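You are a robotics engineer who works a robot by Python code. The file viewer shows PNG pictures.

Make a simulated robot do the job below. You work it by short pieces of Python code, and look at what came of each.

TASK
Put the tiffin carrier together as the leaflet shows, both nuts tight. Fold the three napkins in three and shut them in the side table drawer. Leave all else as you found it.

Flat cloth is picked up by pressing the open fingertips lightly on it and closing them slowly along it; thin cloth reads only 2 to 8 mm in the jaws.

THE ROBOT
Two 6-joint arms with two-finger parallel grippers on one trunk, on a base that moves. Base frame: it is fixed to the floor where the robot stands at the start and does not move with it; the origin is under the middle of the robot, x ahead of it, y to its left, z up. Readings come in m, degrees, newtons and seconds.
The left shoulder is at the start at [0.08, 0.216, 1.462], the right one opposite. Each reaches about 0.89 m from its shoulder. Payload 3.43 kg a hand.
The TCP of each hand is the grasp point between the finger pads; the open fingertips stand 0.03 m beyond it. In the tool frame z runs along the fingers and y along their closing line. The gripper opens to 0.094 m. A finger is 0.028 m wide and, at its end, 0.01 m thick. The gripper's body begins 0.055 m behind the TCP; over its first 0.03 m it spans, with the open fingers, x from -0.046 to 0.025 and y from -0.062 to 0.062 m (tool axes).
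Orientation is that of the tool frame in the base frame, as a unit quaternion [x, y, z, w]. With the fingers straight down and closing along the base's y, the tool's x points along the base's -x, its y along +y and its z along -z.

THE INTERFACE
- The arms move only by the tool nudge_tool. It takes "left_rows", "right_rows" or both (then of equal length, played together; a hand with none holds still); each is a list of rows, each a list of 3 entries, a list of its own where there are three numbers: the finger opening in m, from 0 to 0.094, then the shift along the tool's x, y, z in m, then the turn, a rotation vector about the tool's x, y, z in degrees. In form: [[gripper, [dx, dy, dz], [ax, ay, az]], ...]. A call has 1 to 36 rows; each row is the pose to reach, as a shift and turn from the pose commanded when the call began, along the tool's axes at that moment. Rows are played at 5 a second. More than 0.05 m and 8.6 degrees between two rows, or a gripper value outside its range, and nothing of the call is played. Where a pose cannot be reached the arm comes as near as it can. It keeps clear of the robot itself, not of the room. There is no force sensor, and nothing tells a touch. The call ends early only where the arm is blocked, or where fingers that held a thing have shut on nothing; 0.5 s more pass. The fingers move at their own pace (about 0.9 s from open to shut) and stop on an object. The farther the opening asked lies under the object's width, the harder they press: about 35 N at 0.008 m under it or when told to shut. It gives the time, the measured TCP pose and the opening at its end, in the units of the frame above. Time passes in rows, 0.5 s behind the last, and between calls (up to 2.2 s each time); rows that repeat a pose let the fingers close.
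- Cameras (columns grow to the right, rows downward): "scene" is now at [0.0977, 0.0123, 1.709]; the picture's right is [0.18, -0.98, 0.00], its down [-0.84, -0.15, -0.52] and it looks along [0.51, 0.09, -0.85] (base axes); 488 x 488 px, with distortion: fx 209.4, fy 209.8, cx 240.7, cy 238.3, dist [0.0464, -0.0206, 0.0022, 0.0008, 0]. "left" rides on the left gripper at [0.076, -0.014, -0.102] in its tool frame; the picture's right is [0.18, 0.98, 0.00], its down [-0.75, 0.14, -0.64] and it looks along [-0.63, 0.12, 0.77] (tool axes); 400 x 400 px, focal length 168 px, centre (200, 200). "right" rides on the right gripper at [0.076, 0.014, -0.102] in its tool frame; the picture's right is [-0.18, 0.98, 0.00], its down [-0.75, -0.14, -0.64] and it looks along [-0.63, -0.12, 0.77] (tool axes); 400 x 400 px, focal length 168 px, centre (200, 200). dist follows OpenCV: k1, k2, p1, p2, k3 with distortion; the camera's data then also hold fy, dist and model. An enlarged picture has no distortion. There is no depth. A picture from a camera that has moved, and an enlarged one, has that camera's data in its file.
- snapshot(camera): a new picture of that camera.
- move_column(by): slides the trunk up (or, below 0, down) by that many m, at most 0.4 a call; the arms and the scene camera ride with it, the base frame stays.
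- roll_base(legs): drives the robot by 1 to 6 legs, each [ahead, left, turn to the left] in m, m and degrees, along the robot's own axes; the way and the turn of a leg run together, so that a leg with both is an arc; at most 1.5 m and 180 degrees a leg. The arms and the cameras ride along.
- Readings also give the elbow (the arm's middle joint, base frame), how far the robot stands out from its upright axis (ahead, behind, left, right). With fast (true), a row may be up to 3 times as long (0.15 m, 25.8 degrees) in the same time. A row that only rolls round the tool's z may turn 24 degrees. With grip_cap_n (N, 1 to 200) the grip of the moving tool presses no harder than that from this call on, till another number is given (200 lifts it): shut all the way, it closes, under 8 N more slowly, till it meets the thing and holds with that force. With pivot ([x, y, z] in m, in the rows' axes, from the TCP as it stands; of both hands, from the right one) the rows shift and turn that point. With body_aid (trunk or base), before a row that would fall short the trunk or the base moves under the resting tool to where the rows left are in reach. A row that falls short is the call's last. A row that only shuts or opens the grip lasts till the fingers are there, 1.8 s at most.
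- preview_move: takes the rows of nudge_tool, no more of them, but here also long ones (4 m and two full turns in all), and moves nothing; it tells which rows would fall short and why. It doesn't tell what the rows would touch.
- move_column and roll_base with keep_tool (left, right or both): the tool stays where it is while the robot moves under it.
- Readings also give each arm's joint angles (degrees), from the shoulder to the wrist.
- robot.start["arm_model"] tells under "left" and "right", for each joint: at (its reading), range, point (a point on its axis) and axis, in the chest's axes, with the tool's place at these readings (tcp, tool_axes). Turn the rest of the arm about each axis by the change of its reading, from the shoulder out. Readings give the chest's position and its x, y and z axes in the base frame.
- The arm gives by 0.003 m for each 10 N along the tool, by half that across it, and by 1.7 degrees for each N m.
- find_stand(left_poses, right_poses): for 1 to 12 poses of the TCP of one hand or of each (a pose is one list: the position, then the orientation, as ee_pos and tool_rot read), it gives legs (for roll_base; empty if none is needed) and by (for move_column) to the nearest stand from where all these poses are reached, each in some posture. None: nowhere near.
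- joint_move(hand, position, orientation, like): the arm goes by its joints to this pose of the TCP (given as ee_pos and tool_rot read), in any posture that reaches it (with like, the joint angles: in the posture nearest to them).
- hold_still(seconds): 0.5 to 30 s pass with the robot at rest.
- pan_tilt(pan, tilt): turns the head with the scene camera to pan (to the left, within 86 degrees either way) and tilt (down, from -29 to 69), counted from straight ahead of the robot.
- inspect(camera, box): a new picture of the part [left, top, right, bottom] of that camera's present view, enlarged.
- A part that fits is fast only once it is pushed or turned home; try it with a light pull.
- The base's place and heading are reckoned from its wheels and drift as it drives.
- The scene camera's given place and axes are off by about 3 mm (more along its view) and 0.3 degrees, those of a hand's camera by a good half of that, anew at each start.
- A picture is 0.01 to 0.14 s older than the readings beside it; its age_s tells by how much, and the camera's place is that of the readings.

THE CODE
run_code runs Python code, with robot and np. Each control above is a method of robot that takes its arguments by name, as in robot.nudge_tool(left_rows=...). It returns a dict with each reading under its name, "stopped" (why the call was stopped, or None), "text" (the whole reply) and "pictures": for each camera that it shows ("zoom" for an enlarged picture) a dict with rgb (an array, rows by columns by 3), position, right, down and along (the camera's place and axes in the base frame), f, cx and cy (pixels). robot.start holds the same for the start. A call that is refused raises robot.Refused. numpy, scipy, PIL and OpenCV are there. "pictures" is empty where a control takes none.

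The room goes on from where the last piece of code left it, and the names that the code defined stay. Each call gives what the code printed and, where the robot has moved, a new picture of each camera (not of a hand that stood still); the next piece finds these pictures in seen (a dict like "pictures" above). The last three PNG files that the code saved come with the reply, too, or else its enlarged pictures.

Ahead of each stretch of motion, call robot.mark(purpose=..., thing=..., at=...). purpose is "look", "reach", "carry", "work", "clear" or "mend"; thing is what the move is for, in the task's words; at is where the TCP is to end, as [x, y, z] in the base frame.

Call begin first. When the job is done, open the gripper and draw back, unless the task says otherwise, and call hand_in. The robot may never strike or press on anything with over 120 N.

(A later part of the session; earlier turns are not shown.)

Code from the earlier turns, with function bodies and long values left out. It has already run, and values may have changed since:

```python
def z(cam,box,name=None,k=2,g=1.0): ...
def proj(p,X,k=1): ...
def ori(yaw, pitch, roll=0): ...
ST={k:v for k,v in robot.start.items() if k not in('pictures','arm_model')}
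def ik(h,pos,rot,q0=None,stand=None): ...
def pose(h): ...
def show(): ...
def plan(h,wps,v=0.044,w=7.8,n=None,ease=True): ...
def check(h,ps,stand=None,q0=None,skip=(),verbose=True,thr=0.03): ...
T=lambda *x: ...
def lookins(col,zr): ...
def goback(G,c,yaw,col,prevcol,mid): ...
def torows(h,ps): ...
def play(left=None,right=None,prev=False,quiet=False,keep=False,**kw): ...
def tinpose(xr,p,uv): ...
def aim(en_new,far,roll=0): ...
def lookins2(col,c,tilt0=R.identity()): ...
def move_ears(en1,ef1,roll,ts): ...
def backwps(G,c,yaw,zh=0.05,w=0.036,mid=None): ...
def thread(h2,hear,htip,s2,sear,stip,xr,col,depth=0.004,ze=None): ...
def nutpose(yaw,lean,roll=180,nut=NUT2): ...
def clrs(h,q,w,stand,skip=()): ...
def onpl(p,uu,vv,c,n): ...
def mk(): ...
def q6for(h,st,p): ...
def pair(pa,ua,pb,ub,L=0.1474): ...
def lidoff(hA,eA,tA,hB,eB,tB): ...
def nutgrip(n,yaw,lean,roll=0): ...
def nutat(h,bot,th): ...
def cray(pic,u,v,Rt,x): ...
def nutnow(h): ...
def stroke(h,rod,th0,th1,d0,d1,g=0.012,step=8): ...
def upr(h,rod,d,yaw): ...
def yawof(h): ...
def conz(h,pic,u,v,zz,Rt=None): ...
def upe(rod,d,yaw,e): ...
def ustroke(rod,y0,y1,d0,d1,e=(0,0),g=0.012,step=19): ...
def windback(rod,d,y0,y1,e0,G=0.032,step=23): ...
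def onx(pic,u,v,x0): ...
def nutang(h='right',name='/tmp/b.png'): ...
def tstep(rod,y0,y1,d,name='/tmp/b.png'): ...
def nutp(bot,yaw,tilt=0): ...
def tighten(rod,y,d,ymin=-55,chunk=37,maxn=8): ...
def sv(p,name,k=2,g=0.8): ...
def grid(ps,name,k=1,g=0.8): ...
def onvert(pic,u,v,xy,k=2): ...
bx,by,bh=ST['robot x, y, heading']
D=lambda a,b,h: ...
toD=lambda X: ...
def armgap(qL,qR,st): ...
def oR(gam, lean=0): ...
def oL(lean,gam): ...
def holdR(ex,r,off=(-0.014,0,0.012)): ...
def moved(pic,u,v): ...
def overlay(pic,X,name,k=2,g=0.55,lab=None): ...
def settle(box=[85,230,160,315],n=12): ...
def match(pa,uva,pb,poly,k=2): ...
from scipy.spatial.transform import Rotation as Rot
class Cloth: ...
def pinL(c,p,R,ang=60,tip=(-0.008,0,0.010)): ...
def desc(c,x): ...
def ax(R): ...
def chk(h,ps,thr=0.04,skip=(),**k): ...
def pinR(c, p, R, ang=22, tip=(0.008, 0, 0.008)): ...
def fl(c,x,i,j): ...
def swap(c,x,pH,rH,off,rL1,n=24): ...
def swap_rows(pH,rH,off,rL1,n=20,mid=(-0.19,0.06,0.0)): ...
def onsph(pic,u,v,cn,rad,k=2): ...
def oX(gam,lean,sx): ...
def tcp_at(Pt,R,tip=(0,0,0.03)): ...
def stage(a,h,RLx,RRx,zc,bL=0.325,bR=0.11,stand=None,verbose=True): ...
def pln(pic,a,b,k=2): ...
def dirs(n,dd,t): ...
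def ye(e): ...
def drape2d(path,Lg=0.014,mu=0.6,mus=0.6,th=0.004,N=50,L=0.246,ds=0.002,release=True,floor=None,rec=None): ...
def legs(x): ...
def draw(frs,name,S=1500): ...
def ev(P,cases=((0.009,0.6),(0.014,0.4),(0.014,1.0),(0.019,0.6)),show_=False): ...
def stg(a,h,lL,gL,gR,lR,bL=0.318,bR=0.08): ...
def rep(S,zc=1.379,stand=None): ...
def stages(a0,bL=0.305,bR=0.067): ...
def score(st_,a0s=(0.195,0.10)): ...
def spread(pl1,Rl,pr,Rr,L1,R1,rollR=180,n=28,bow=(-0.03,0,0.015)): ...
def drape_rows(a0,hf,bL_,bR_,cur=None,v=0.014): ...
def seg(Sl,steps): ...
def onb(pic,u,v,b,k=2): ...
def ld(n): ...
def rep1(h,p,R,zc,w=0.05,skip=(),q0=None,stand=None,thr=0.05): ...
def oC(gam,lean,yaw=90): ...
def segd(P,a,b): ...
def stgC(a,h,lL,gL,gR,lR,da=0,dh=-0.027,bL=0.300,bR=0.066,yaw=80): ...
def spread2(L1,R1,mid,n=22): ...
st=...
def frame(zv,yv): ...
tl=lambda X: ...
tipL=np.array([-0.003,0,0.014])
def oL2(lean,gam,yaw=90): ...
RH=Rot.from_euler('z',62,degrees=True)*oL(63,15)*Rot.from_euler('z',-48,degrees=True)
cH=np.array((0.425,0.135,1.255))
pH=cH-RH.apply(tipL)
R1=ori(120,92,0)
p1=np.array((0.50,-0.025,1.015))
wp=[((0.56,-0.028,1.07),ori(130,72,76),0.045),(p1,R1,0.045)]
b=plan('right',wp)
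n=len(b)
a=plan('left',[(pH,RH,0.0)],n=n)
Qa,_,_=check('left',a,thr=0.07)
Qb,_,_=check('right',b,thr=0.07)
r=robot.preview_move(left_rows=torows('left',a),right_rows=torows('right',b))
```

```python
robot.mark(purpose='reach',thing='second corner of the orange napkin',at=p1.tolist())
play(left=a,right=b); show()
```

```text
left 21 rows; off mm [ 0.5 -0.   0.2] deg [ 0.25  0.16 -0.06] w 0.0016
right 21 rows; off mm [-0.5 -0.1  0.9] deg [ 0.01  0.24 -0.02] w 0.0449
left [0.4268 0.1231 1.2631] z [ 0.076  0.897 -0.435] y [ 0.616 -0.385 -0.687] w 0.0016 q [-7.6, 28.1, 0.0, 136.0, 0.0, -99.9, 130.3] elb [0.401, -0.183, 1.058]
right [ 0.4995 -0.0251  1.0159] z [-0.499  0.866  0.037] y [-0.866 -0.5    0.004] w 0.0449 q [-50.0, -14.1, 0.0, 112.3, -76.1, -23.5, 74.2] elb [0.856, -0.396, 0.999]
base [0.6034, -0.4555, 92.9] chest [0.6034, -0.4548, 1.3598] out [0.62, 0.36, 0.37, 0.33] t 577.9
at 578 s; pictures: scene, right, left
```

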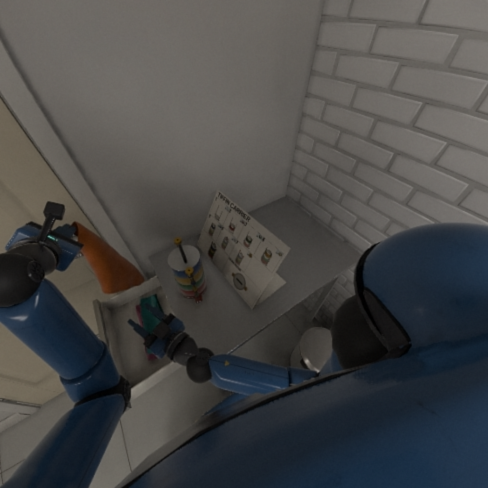

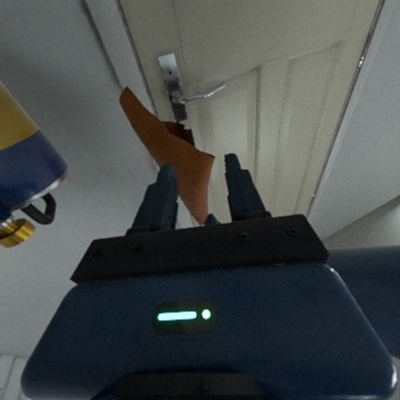

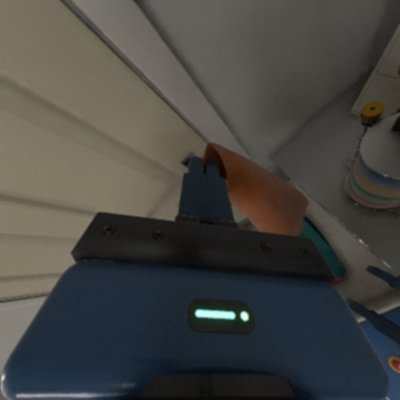

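```python
a_=z('left',[200,0,400,200],'/tmp/a.png',g=0.6); b_=z('scene',[50,210,190,350],'/tmp/b.png',g=0.6); c_=z('right',[110,10,290,190],'/tmp/c.png',g=0.6)
```

```text
at 579 s; pictures: a.png, b.png, c.png
```

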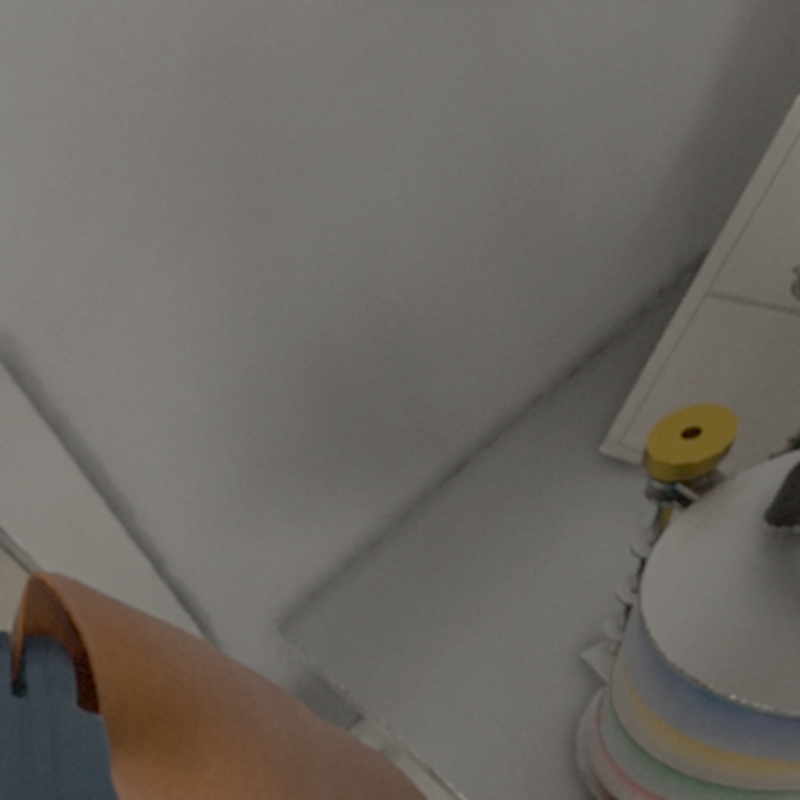

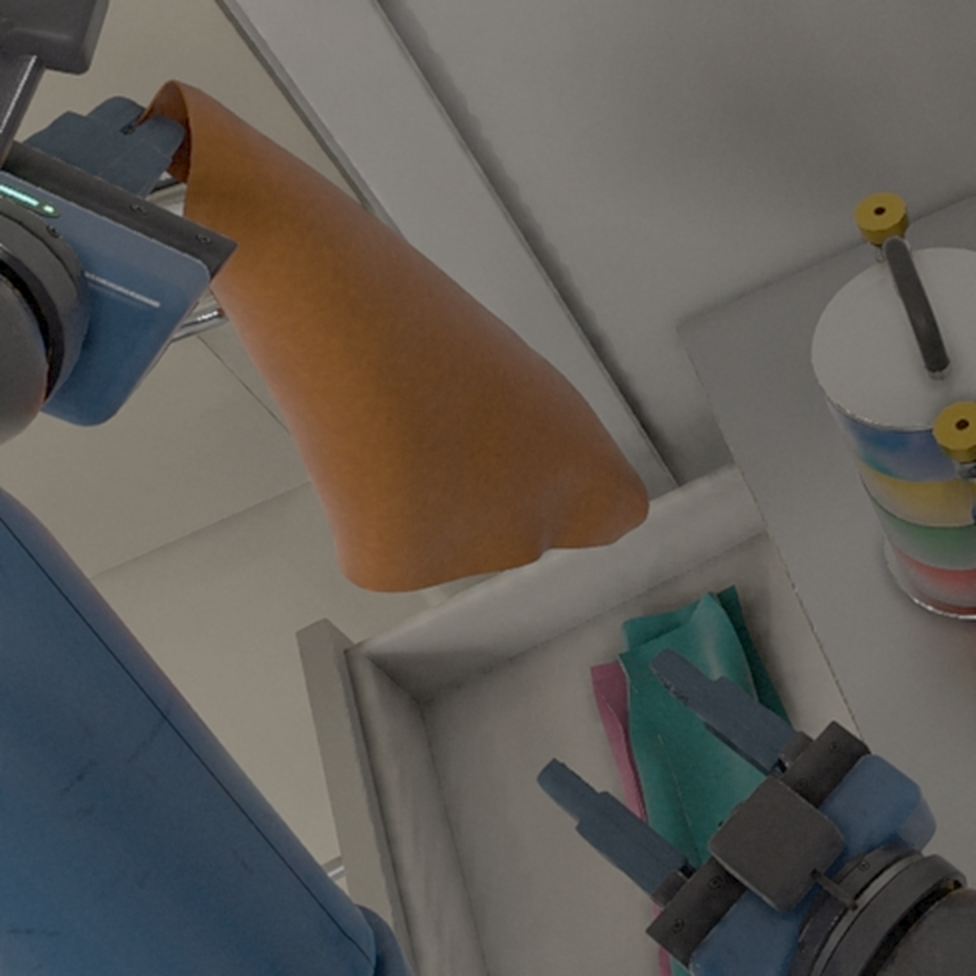

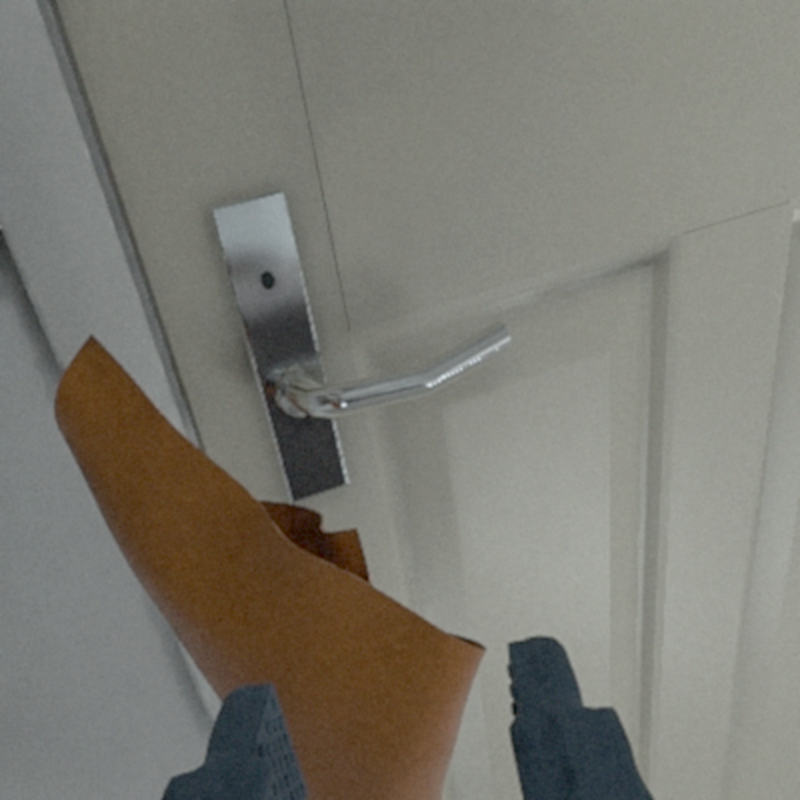

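```python
c_=z('right',[110,70,230,190],'/tmp/c.png',g=0.5); d_=z('right',[150,100,220,170],'/tmp/a.png',g=0.45); a_=z('left',[190,130,330,270],'/tmp/b.png',g=0.6)
```

```text
at 579 s; pictures: c.png, a.png, b.png
```

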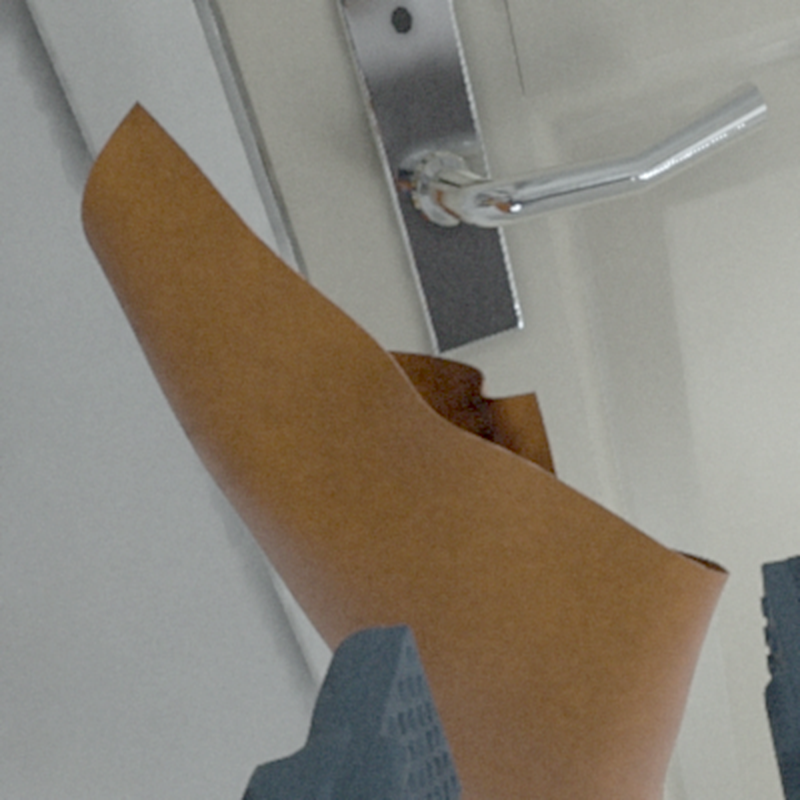

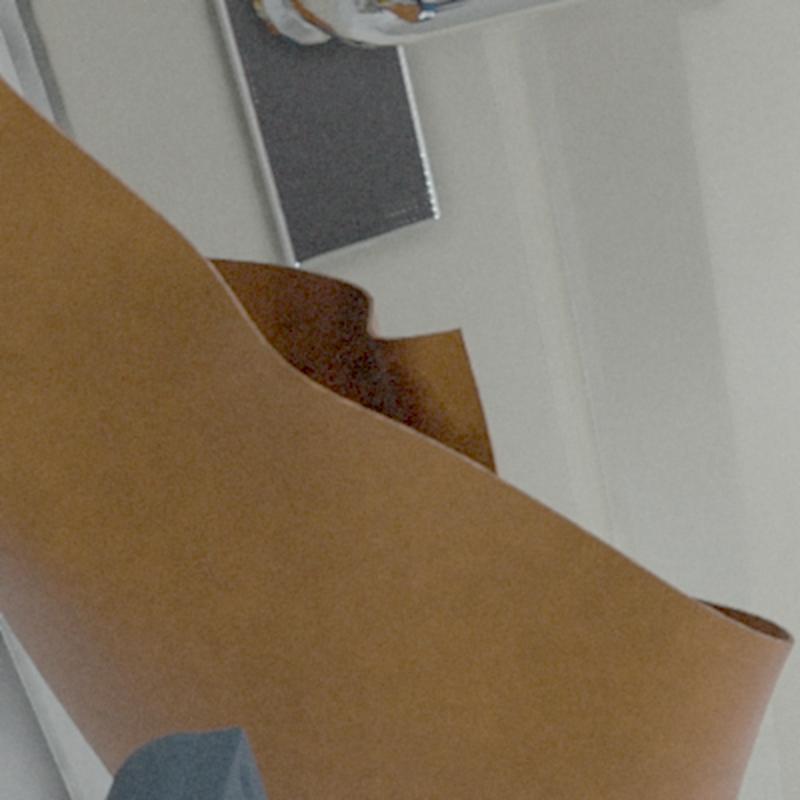

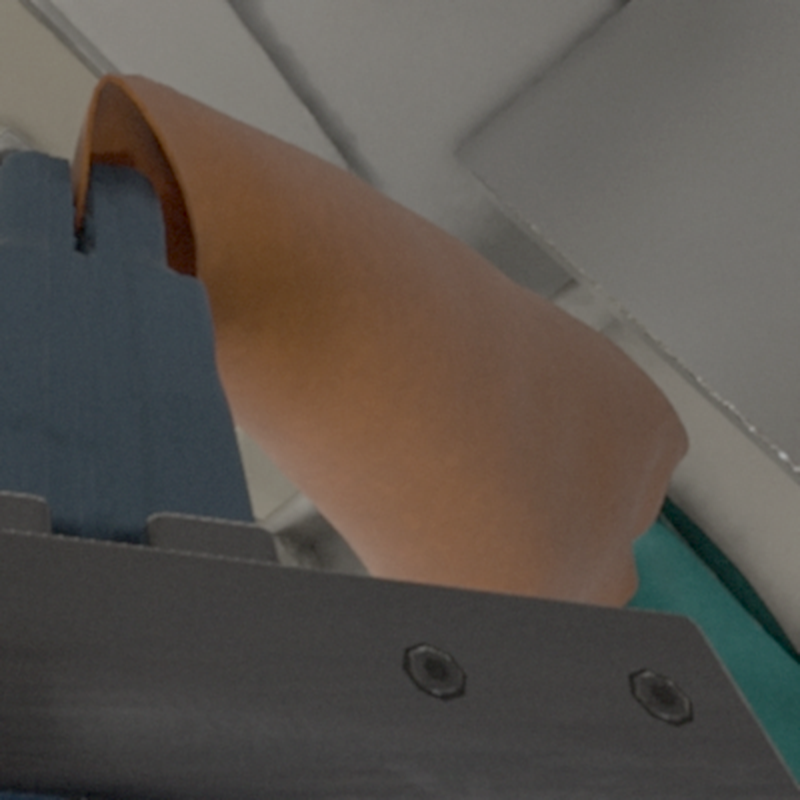

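```python
pl,Rl=pose('left'); K0=pl+Rl.apply(tipL); print(K0)
for r_ in (0.225,0.238): print(r_,onsph(d_,462,328,K0,r_))
print('K2',onsph(c_,138,103,K0,0.335))
def naz(R_,ang=15):
    d=R_.apply([np.sin(np.radians(ang)),0,np.cos(np.radians(ang))]); n=-R_.apply([0,1,0]); dn=np.array([0,0,-1.])
    ax=np.cross(n,d-dn); ax/=np.linalg.norm(ax); dp=d-ax*(d@ax); ep=dn-ax*(dn@ax)
    th=np.arctan2(ax@np.cross(dp,ep),dp@ep); m=Rot.from_rotvec(ax*th).apply(n)
    return round(np.degrees(np.arctan2(m[1],m[0]))%360),round(np.degrees(th))
print(naz(oL(62,15)),naz(Rl))
for zc in (1.36,1.46,1.52):
  for hd in (60,85,105):
    for ln in (20,35,50,63):
        o=[]
        for rl in (-130,-110,-90,-60):
            R_=ori(hd,ln,rl); q,e=ik('left',np.array((0.43,0.13,1.22))-R_.apply(tipL),R_,stand=(bx,by,bh,zc))
            if e<1e-3: o.append((rl,naz(R_),int(q[6])))
        if o: print(zc,hd,ln,np.round(q[:6]),o)
print(robot.start['text'][:1500])
```

```text
[0.4255 0.135  1.2553]
0.225 [array([0.4197, 0.1528, 1.031 ]), array([0.3804, 0.2431, 1.0632])]
0.238 [array([0.4354, 0.1167, 1.0182]), array([0.3646, 0.2793, 1.076 ])]
K2 [array([0.5087, 0.0393, 0.9452]), array([0.4623, 0.2926, 0.9619])]
(6, 62) (29, 111)
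1.36 60 50 [   3.   33.    0.  127.   29. -113.] [(-130, (359, 109), 117), (-110, (13, 81), 97), (-90, (28, 57), 77), (-60, (58, 55), 47)]
1.36 60 63 [  5.  24.   0. 131.  34. -97.] [(-130, (4, 110), 115), (-110, (19, 85), 95), (-90, (36, 66), 75), (-60, (66, 70), 44)]
1.36 85 50 [  -8.   31.    0.  131.   -0. -112.] [(-130, (24, 109), 130), (-110, (38, 81), 110), (-90, (53, 57), 90), (-60, (83, 55), 60)]
1.36 85 63 [ -8.  22.   0. 136.  -1. -95.] [(-130, (29, 110), 130), (-110, (44, 85), 110), (-90, (61, 66), 90), (-60, (91, 70), 60)]
1.36 105 50 [ -17.   32.    0.  128.  -24. -112.] [(-130, (44, 109), 140), (-110, (58, 81), 120), (-90, (73, 57), 100), (-60, (103, 55), 70)]
1.36 105 63 [-20.  24.   0. 132. -28. -96.] [(-130, (49, 110), 142), (-110, (64, 85), 122), (-90, (81, 66), 102), (-60, (111, 70), 72)]
1.46 60 35 [  -1.   27.    0.  119.   20. -114.] [(-130, (352, 111), 111), (-110, (2, 83), 91), (-90, (15, 55), 71), (-60, (41, 33), 41)]
1.46 60 50 [  3.  19.   0. 124.  27. -98.] [(-130, (359, 109), 109), (-110, (13, 81), 89), (-90, (28, 57), 69), (-60, (58, 55), 39)]
1.46 60 63 [  5.  11.   0. 126.  34. -82.] [(-130, (4, 110), 105), (-110, (19, 85), 85), (-90, (36, 66), 64), (-60, (66, 70), 34)]
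1.46 85 35 [  -8.   26.    0.  122.   -0. -113.] [(-130, (17, 111), 130), (-110, (27, 83), 110), (-90, (40, 55), 90), (-60, (66, 33), 60)]
1.46 85 50 [ -8.  16.   0. 129.  -0. -95.] [(-130, (24, 109), 130), (-110, (38, 81), 110), (-90, (53, 57), 90), (-60, (83, 55), 60)]
1.46 85 63 [ -8.   8.   0. 131.  -1. -75.] [(-130, (29, 110), 130), (-110, (44, 85), 110), (-90, (61, 66), 90), (-60, (91, 70), 60)]
1.46 105 35 [ -15.   27.    0.  120.  -16. -114.] [(-130, (37, 111), 145), (-110, (47, 83), 125), (-90, (60, 55), 105), (-60, (86, 33), 75)]
1.46 105 50 [-17.  18.   0. 125. -22. -97.] [(-130, (44, 109), 147), (-110, (58, 81), 127), (-90, (73, 57), 107), (-60, (103, 55), 77)]
1.46 105 63 [-20.  10.   0. 127. -29. -80.] [(-130, (49, 110), 150), (-110, (64, 85), 131), (-90, (81, 66), 111), (-60, (111, 70), 81)]
1.52 60 35 [  -1.   20.    0.  116.   18. -105.] [(-130, (352, 111), 107), (-110, (2, 83), 87), (-90, (15, 55), 67), (-60, (41, 33), 37)]
1.52 60 50 [  3.  12.   0. 120.  26. -88.] [(-130, (359, 109), 104), (-110, (13, 81), 84), (-90, (28, 57), 64), (-60, (58, 55), 34)]
1.52 60 63 [  5.   5.   0. 120.  35. -72.] [(-130, (4, 110), 98), (-110, (19, 85), 78), (-90, (36, 66), 58), (-60, (66, 70), 28)]
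1.52 85 35 [  -8.   19.    0.  119.   -0. -103.] [(-130, (17, 111), 130), (-110, (27, 83), 110), (-90, (40, 55), 90), (-60, (66, 33), 60)]
1.52 85 50 [ -8.   9.   0. 124.  -0. -83.] [(-130, (24, 109), 130), (-110, (38, 81), 110), (-90, (53, 57), 90), (-60, (83, 55), 60)]
1.52 85 63 [ -8.   1.   0. 125.  -1. -64.] [(-130, (29, 110), 130), (-110, (44, 85), 110), (-90, (61, 66), 90), (-60, (91, 70), 60)]
1.52 105 35 [ -15.   20.    0.  117.  -15. -104.] [(-130, (37, 111), 148), (-110, (47, 83), 128), (-90, (60, 55), 108), (-60, (86, 33), 78)]
1.52 105 50 [-17.  11.   0. 121. -22. -87.] [(-130, (44, 109), 151), (-110, (58, 81), 131), (-90, (73, 57), 111), (-60, (103, 55), 81)]
1.52 105 63 [-20.   4.   0. 122. -30. -70.] [(-130, (49, 110), 156), (-110, (64, 85), 136), (-90, (81, 66), 116), (-60, (111, 70), 87)]
t: 0.0
left_ee_pos: [0.4082, 0.2962, 0.862]
left_tool_rot: [0.0, 1.0, 0.0, 0.0]
left_gripper_width: 0.094
left_joint angles: [13.8, -2.8, 0.0, 93.9, 0.0, -91.1, -13.8]
left_elbow: [0.099, 0.22, 1.098]
right_ee_pos: [0.532, -0.1508, 0.923]
right_tool_rot: [0.0, 1.0, 0.0, 0.0]
right_gripper_width: 0.094
right_joint angles: [-8.2, 16.2, 0.0, 81.2, 0.0, -97.4, 8.2]
right_elbow: [0.215, -0.196, 1.124]
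trunk travel left (down, up): [-0.793, 0.047]
robot x, y, heading: [-0.0003, -0.0041, 0.1]
stands out: [0.58, 0.33, 0.36, 0.3]
chest position: [0.0003, -0.0, 1.4616]
chest axes: [[1.0, 0.0, -0.0002], [0.0, 1.0, 0.0], [0.0002, 0.0, 1.0]]
head pan, tilt: [10.3, 58.4]
at 579 s; pictures: none, as the robot has not moved
```

```python
for rl in (-60,-45,-30,-15,0): print(rl,naz(ori(86,63,rl)))
RH=ori(86,63,-25); cH=np.array((0.425,0.135,1.255)); pH=cH-RH.apply(tipL)
a=plan('left',[(pH,RH,0.0)],w=9.5) if 0 else plan('left',[(pH,RH,0.0)])
Qa,_,_=check('left',a,thr=0.07); qR=np.array(ST['right_joint angles']); print([armgap(x,qR,st) for x in Qa])
```

```text
-60 (92, 70)
-45 (111, 90)
-30 (131, 117)
-15 (153, 147)
0 (176, 180)
left 15 rows, ik err 0.0 q end [  -8.   28.    0.  136.   -1. -101.   25.] min [  -8.   28.    0.  136.   -1. -101.   25.] max [  -8.   28.    0.  136.    0. -100.  126.] step 8.0
   near: {}
[0.056, 0.056, 0.056, 0.056, 0.056, 0.056, 0.056, 0.056, 0.056, 0.056, 0.056, 0.056, 0.056, 0.056, 0.056]
at 579 s; pictures: none, as the robot has not moved
```

```python
RH=ori(88,63,-32); pH=cH-RH.apply(tipL)
a=plan('left',[(pH,RH,0.0)])
robot.mark(purpose='work',thing='orange napkin',at=pH.tolist())
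play(left=a)
```

```text
left 14 rows; off mm [ 0.1 -0.2 -0.4] deg [-0.29  0.03  0.15] w 0.0016
at 582 s; pictures: scene, left
```

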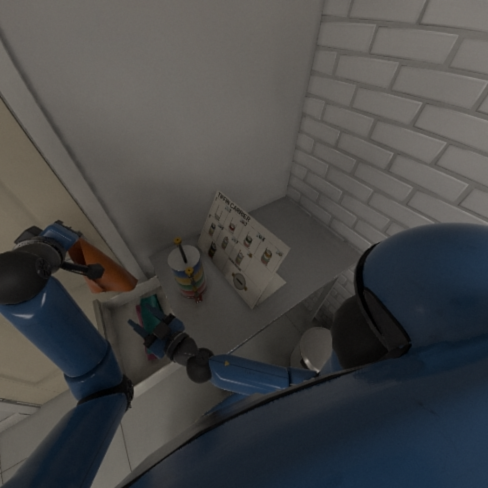

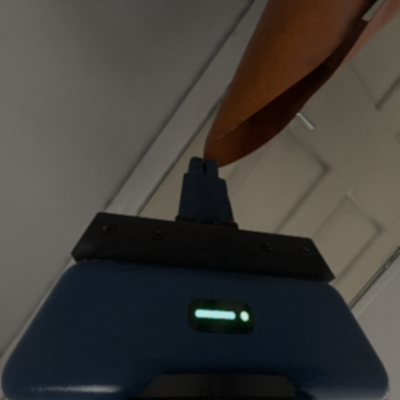

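```python
a_=z('left',[160,0,400,240],'/tmp/a.png',g=0.6); b_=z('scene',[50,210,190,350],'/tmp/b.png',g=0.6); c_=z('right',[110,50,270,210],'/tmp/c.png',g=0.55)
```

```text
at 584 s; pictures: a.png, b.png, c.png
```

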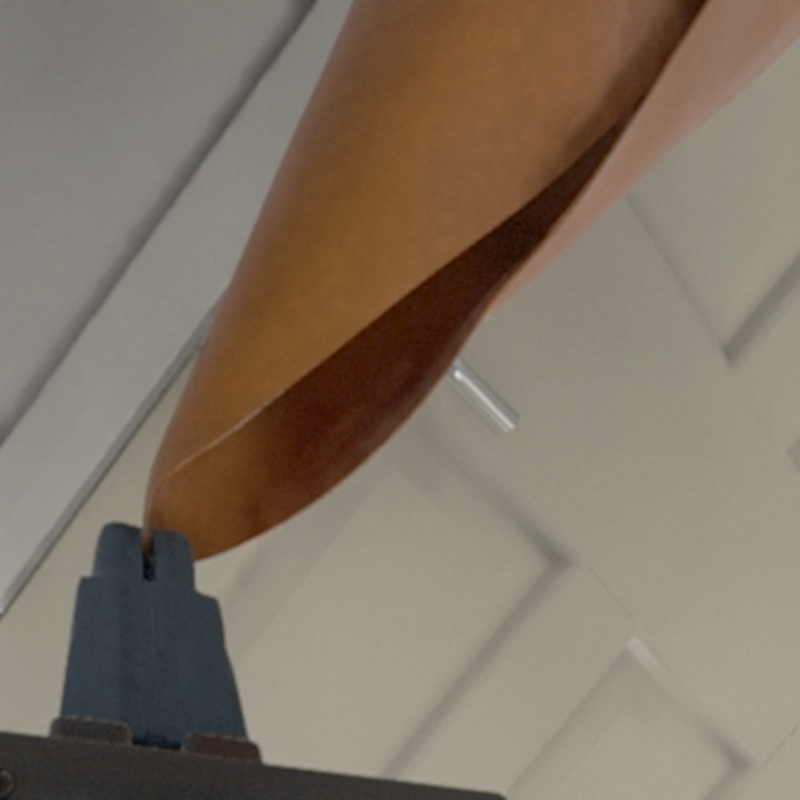

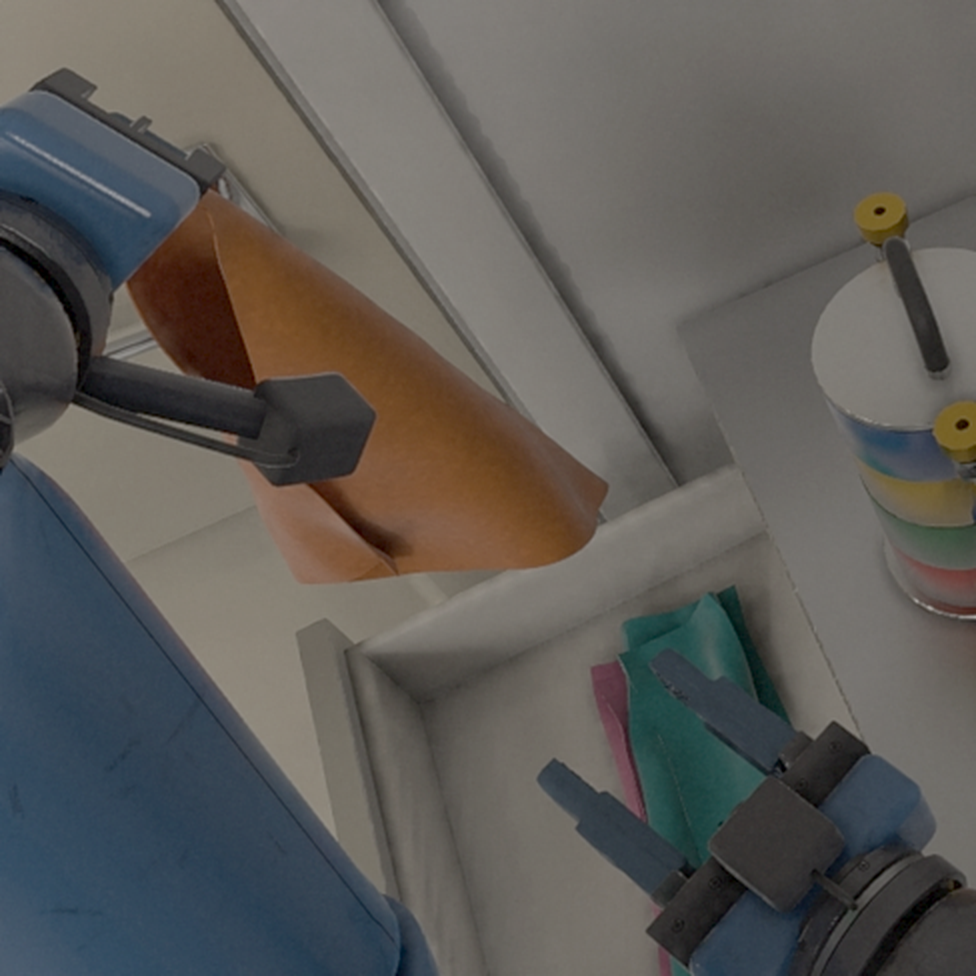

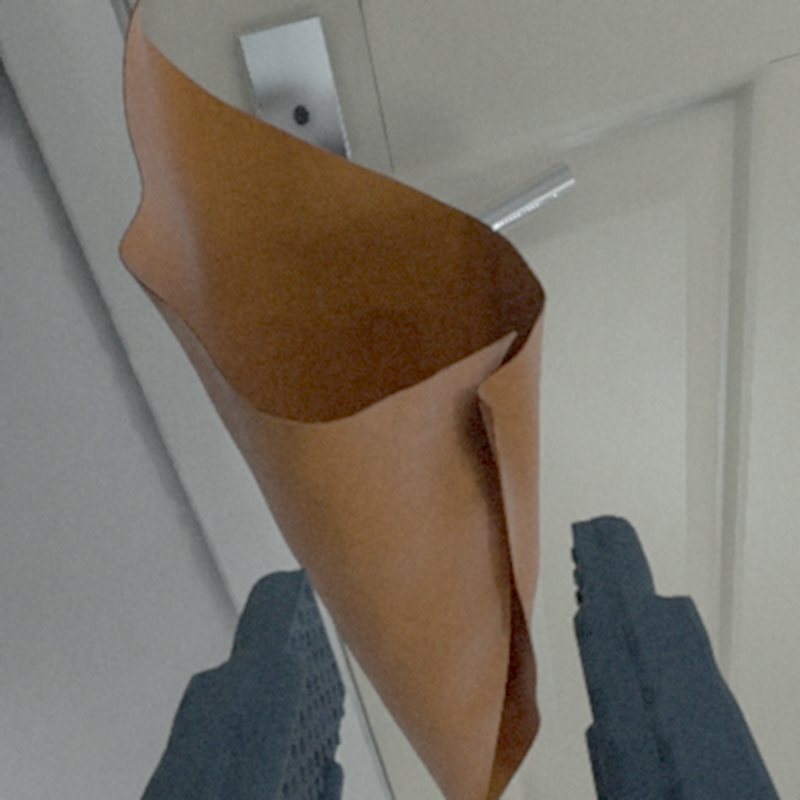

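```python
b_=z('scene',[80,262,130,312],'/tmp/b.png',g=0.6); c_=z('right',[170,95,240,165],'/tmp/c.png',g=0.55); a_=z('left',[320,0,400,80],'/tmp/a.png',g=0.55)
```

```text
at 584 s; pictures: b.png, c.png, a.png
```

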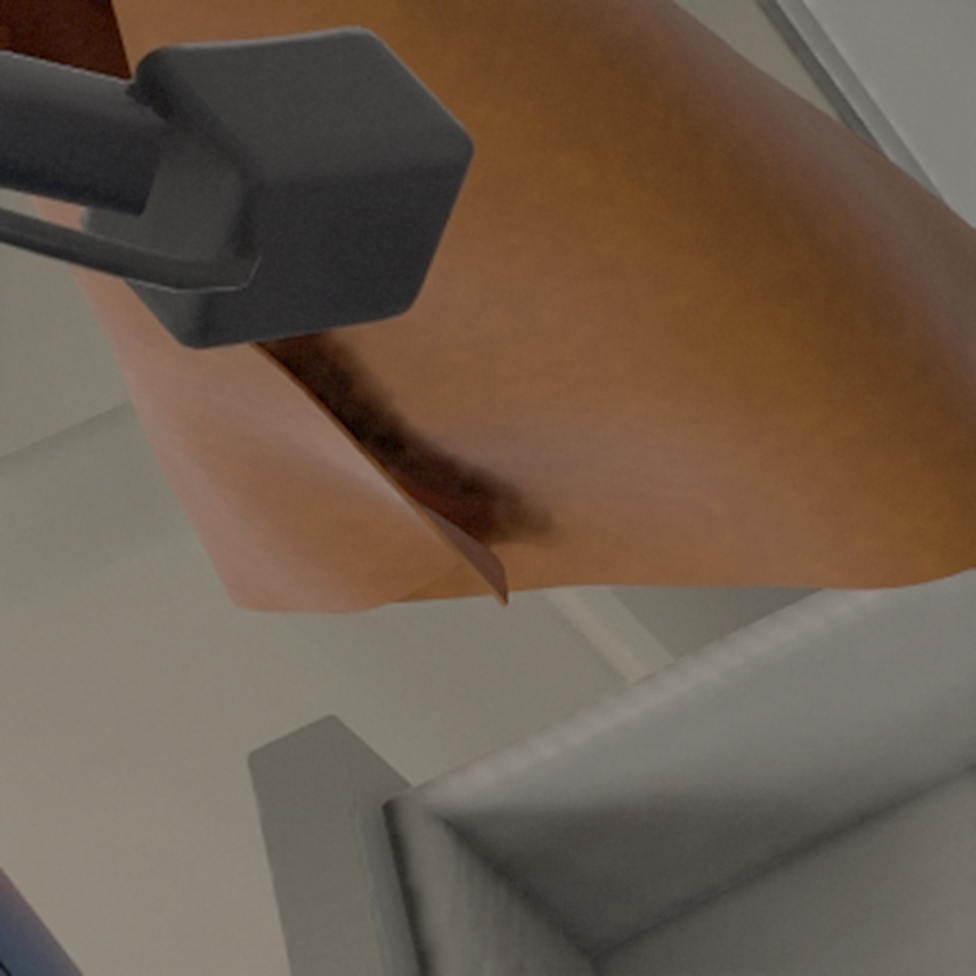

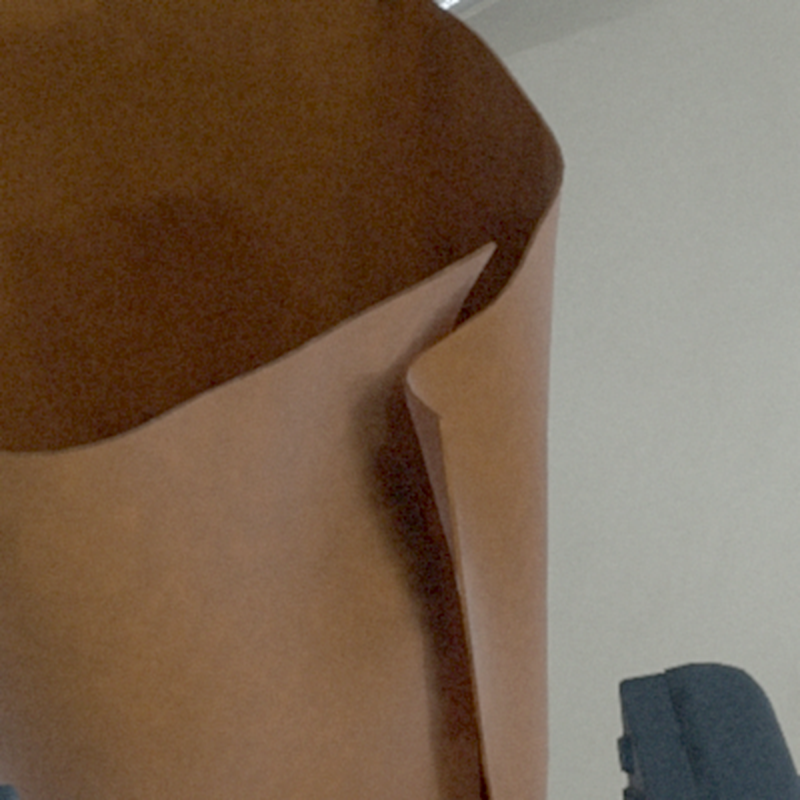

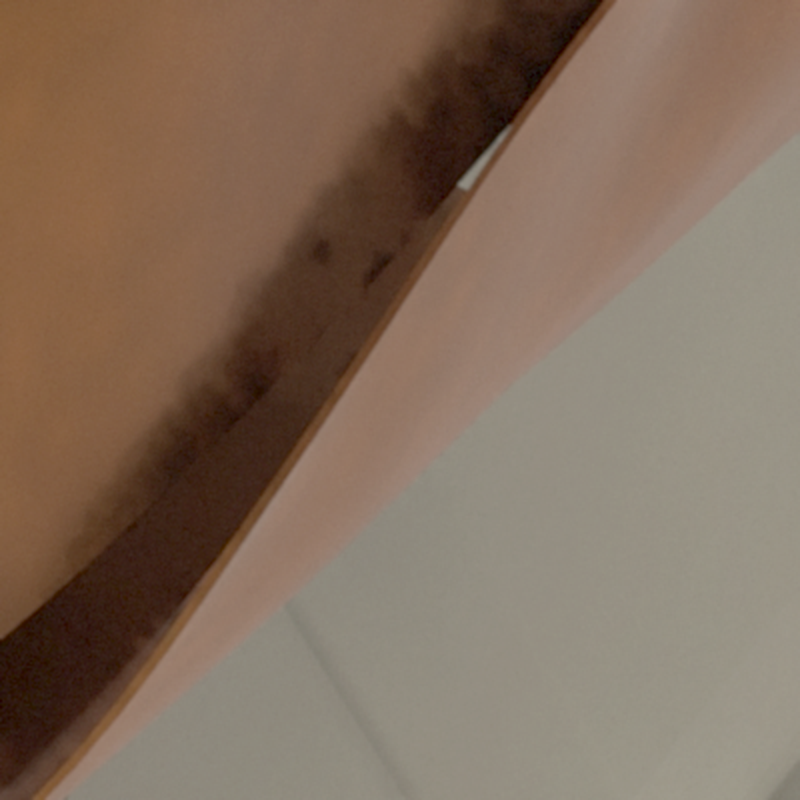

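```python
K3,res=T((b_,508,604),(c_,440,418)); print('K3',K3,res,np.linalg.norm(K3-K0))
print('bend',T((b_,500,560),(c_,407,378)))
def curve_match(p1,pts1,p2,poly2):
    P=np.array(poly2,float); s=np.linspace(0,len(P)-1,300); Q=np.c_[np.interp(s,range(len(P)),P[:,0]),np.interp(s,range(len(P)),P[:,1])]
    for u,v in pts1:
        best=min(((T((p1,u,v),(p2,*q)),q) for q in Q),key=lambda x:x[0][1][0]); print((u,v),best[1].round(),best[0][0].round(4),round(best[0][1][0],4),'rel',((best[0][0]-K3)*1000).round())
print('e2'); curve_match(b_,[(460,552),(410,498),(350,435),(300,380),(255,345)],c_,[(440,418),(447,480),(456,550),(468,630),(480,730),(490,800)])
print('e3'); curve_match(c_,[(430,345),(470,315),(500,295),(525,260),(548,205),(563,168)],b_,[(500,560),(470,560),(420,585),(380,607),(340,613),(280,612),(238,607),(222,575)])
print('inner bottom edge'); curve_match(c_,[(480,250),(420,285),(350,320),(250,372),(150,420),(60,450)],b_,[(380,604),(450,598),(520,590),(600,586),(700,586),(800,588),(880,588),(940,580),(976,568)])
print('K1 sph',onsph(c_,495,242,K0,0.24))
```

```text
K3 [0.4131 0.107  1.0284] [0.0012456414778612547, 0.0012456414778613792] 0.22893372192096756
bend (array([0.4115, 0.1176, 1.026 ]), [0.001457583505968728, 0.001457583505968786])
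e2
(460, 552) [490. 800.] [0.425  0.0859 1.0718] 0.0 rel [ 12. -21.  43.]
(410, 498) [490. 800.] [0.4209 0.0941 1.0772] 0.0004 rel [  8. -13.  49.]
(350, 435) [490. 800.] [0.416  0.1038 1.0836] 0.0008 rel [ 3. -3. 55.]
(300, 380) [490. 800.] [0.4119 0.1121 1.0891] 0.0012 rel [-1.  5. 61.]
(255, 345) [490. 800.] [0.4083 0.118  1.0931] 0.001 rel [-5. 11. 65.]
e3
(430, 345) [440. 575.] [0.4037 0.121  1.0245] 0.0 rel [-9. 14. -4.]
(470, 315) [398. 597.] [0.3967 0.1211 1.0228] 0.0 rel [-16.  14.  -6.]
(500, 295) [360. 610.] [0.3911 0.122  1.0221] 0.0 rel [-22.  15.  -6.]
(525, 260) [313. 613.] [0.3837 0.1262 1.0205] 0.0 rel [-29.  19.  -8.]
(548, 205) [254. 609.] [0.374  0.1338 1.0172] 0.0 rel [-39.  27. -11.]
(563, 168) [238. 607.] [0.3697 0.1372 1.0142] 0.0009 rel [-43.  30. -14.]
inner bottom edge
(480, 250) [380. 604.] [0.3914 0.1257 1.0168] 0.0004 rel [-22.  19. -12.]
(420, 285) [462. 597.] [0.4035 0.1214 1.0168] 0.0 rel [-10.  14. -12.]
(350, 320) [561. 588.] [0.4173 0.1165 1.0159] 0.0 rel [  4.  10. -12.]
(250, 372) [701. 586.] [0.4367 0.1079 1.0143] 0.0 rel [ 24.   1. -14.]
(150, 420) [828. 588.] [0.4542 0.0998 1.0123] 0.0 rel [ 41.  -7. -16.]
(60, 450) [923. 582.] [0.4673 0.0955 1.0102] 0.0 rel [ 54. -11. -18.]
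K1 sph [array([0.3843, 0.1325, 1.0188]), array([0.3376, 0.2087, 1.0445])]
at 584 s; pictures: none, as the robot has not moved
```

```python
print('e2 left/right'); curve_match(a_,[(615,0),(540,90),(470,190),(350,380),(200,600),(40,800)],c_,[(440,418),(447,480),(456,550),(468,630),(480,730),(490,800),(500,900),(520,1100),(540,1300)])
print('e2 scene/left'); curve_match(b_,[(460,552),(410,498),(350,435),(300,380),(255,345)],a_,[(900,-330),(750,-160),(615,0),(540,90),(470,190),(350,380),(200,600),(40,800)])
qL=np.array(ST['left_joint angles'])
for yr in (110,120,130,140,150):
  for ln in (80,92,105):
    R1=ori(yr,ln,0); p1=K3-R1.apply([0.004,0,0.015]); q,e=ik('right',p1,R1,stand=st)
    print(yr,ln,np.round(q),round(e,3),armgap(qL,q,st),clrs('right',q,0.02,st))
```

```text
e2 left/right
(615, 0) [440. 418.] [0.394  0.1366 1.0412] 0.001 rel [-19.  30.  13.]
(540, 90) [440. 418.] [0.3915 0.1412 1.0431] 0.0009 rel [-22.  34.  15.]
(470, 190) [440. 418.] [0.3883 0.1462 1.0453] 0.0012 rel [-25.  39.  17.]
(350, 380) [490. 800.] [0.4027 0.1214 1.0966] 0.0022 rel [-10.  14.  68.]
(200, 600) [490. 800.] [0.3963 0.1312 1.1035] 0.0032 rel [-17.  24.  75.]
(40, 800) [490. 800.] [0.3897 0.1428 1.1114] 0.0033 rel [-23.  36.  83.]
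e2 scene/left
(460, 552) [ 900. -330.] [0.3968 0.1345 1.0112] 0.0046 rel [-16.  27. -17.]
(410, 498) [ 900. -330.] [0.412  0.1072 1.0615] 0.0029 rel [-1.  0. 33.]
(350, 435) [ 900. -330.] [0.4273 0.0795 1.1125] 0.0012 rel [ 14. -28.  84.]
(300, 380) [ 900. -330.] [0.4389 0.0587 1.1506] 0.0 rel [ 26. -48. 122.]
(255, 345) [567.  58.] [0.43   0.0753 1.1413] 0.0 rel [ 17. -32. 113.]
110 80 [-48.  12.   0.  95. -50. -41.  48.] 0.0 0.007 {}
110 92 [-48.  10.   0.  89. -79. -32.  75.] 0.0 0.018 {}
110 105 [ -48.   11.    0.   79. -118.  -34.  114.] 0.0 0.042 {}
120 80 [-43.   9.   0.  98. -31. -32.  29.] 0.0 0.04 {}
120 92 [-43.   8.   0.  92. -64. -18.  63.] 0.0 0.054 {}
120 105 [ -43.    9.    0.   82. -133.  -21.  131.] 0.0 0.072 {}
130 80 [-38.   9.   0. 100.  -1. -28.   1.] 0.0 0.075 {}
130 92 [-38.   7.   0.  93.  -4.  -8.   4.] 0.0 0.09 {}
130 105 [-38.   8.   0.  83.   2.  14.  -2.] 0.0 0.102 {}
140 80 [-32.   9.   0.  99.  29. -31. -28.] 0.0 0.093 {}
140 92 [ -32.    8.    0.   92. -118.   17.  119.] 0.0 0.102 {}
140 105 [-33.   9.   0.  82. -45.  20.  47.] 0.0 0.113 {}
150 80 [ -28.   11.    0.   96. -131.   40.  133.] 0.0 0.11 {'fore-rodR': 0.031}
150 92 [ -27.   10.    0.   89. -102.   30.  105.] 0.0 0.116 {'hand-rodR': 0.04, 'fore-rodR': 0.021}
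150 105 [-28.  11.   0.  79. -61.  33.  65.] 0.0 0.127 {'hand-stack': 0.04, 'fore-rodR': 0.022}
at 584 s; pictures: none, as the robot has not moved
```

```python
RG=ori(130,83,0); pG=K3-RG.apply([0.006,-0.003,0.013]); pP=pG-RG.apply([0,0,0.05])
b=plan('right',[(pP,RG,0.022)],v=0.03)
Qb,_,_=check('right',b,thr=0.07); print([armgap(qL,x,st) for x in Qb])
robot.mark(purpose='reach',thing='second corner of the orange napkin',at=pG.tolist())
play(right=b)
b_=z('scene',[80,255,150,325],'/tmp/b.png',g=0.6); c_=z('right',[140,80,250,190],'/tmp/c.png',g=0.55)
pr,Rr=pose('right'); print(proj(b_,K3,2),proj(c_,K3,2))
```

```text
right 5 rows, ik err 0.0 q end [-38.   1.   0. 108.  -3. -26.   3.] min [-48. -12.   0. 108. -66. -26.   3.] max [-38.   1.   0. 112.  -3. -20.  64.] step 22.0
   near: {}
[0.052, 0.052, 0.054, 0.058, 0.061]
right 5 rows; off mm [ 0.5  0.2 -0.6] deg [ 0.27 -0.11 -0.21] w 0.0211
[[358.5002 532.69  ]] [[428.1257 520.8792]]
at 586 s; pictures: scene, right, b.png, c.png
```

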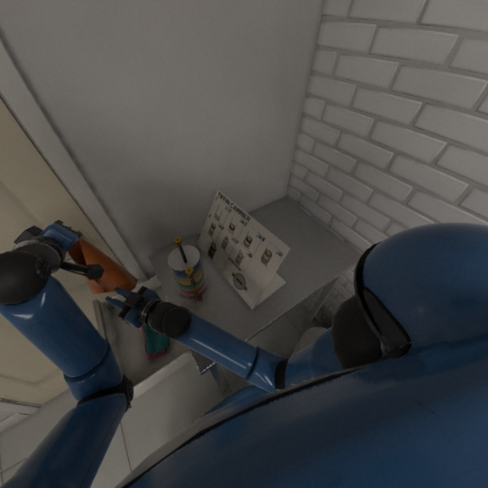

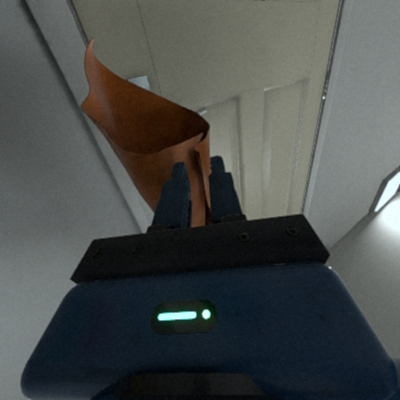

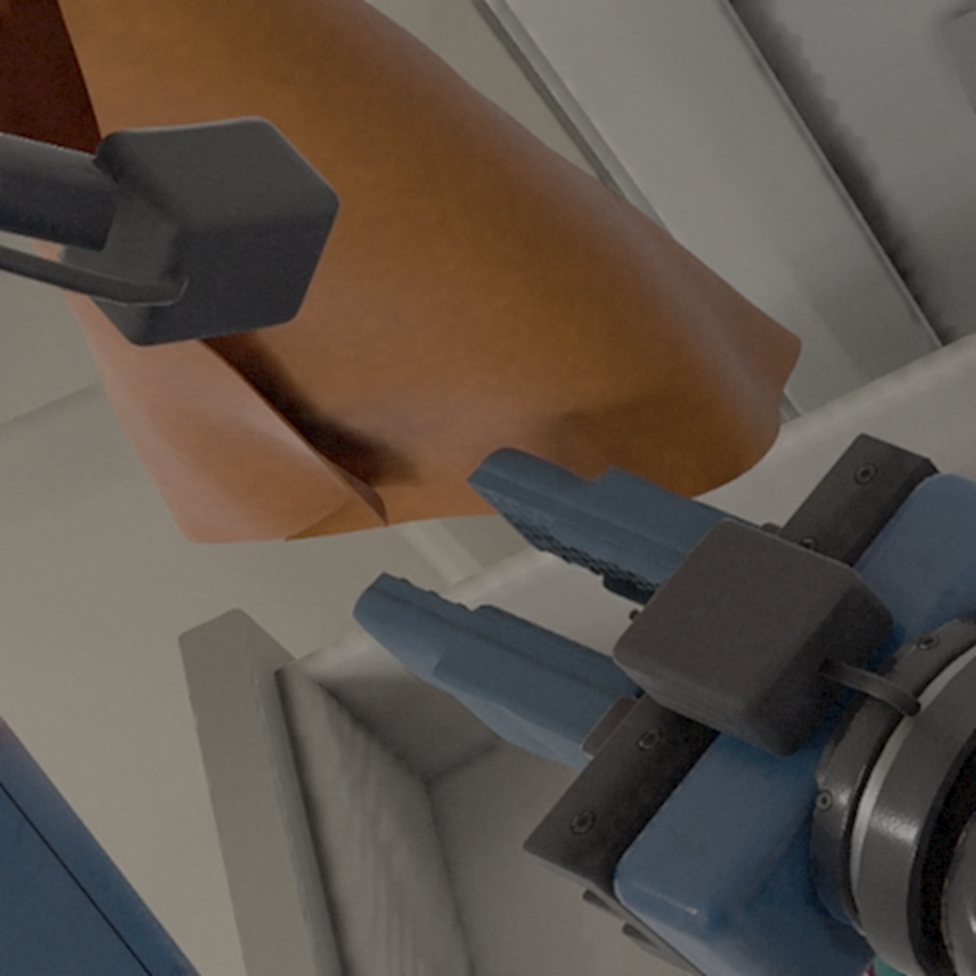

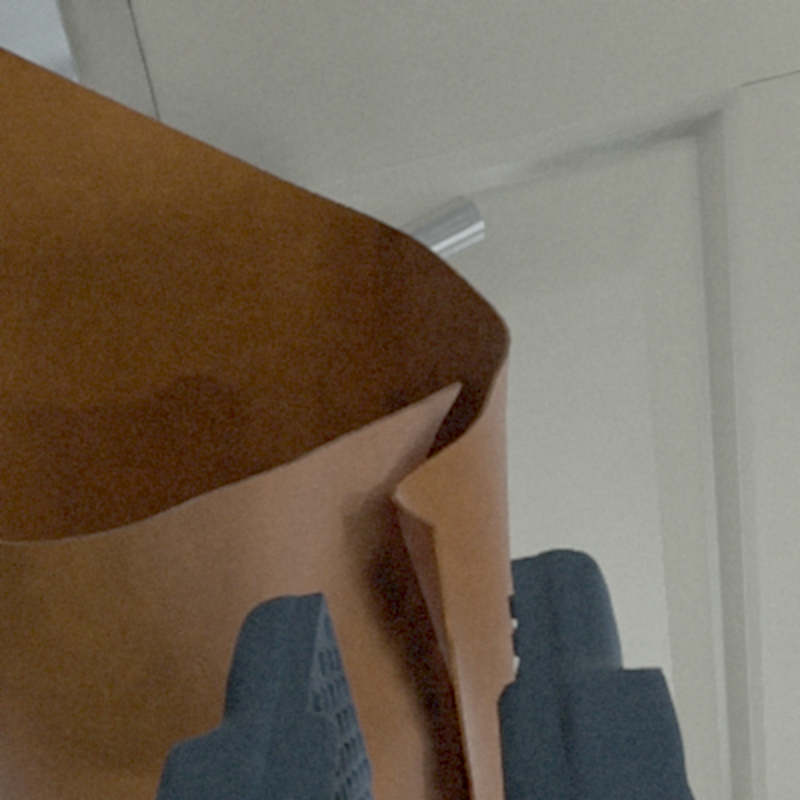

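```python
X,res=T((b_,388,526),(c_,434,526)); print(X,res,Rr.inv().apply(X-pr))
b_=z('scene',[80,255,150,325],'/tmp/b.png',g=0.6); c_=z('right',[140,80,250,190],'/tmp/c.png',g=0.55)
for P in ([0.0,0.0105,0.03],[0,-0.0105,0.03],[-0.011,0.0105,0.03],[-0.011,-0.0105,0.03],[0.011,0.0105,0.03],[0.011,-0.0105,0.03]):
    W=pr+Rr.apply(P); print(P,np.round(proj(b_,W,2)),np.round(proj(c_,W,2)))
```

```text
[0.4171 0.1043 1.0282] [0.002412327314164911, 0.0024123273141647963] [ 0.0062 -0.0035  0.0586]
[0.0, 0.0105, 0.03] [[406. 617.]] [[536. 658.]]
[0, -0.0105, 0.03] [[481. 533.]] [[369. 685.]]
[-0.011, 0.0105, 0.03] [[377. 591.]] [[548. 732.]]
[-0.011, -0.0105, 0.03] [[453. 507.]] [[388. 757.]]
[0.011, 0.0105, 0.03] [[434. 643.]] [[524. 577.]]
[0.011, -0.0105, 0.03] [[508. 559.]] [[349. 607.]]
at 586 s; pictures: b.png, c.png
```

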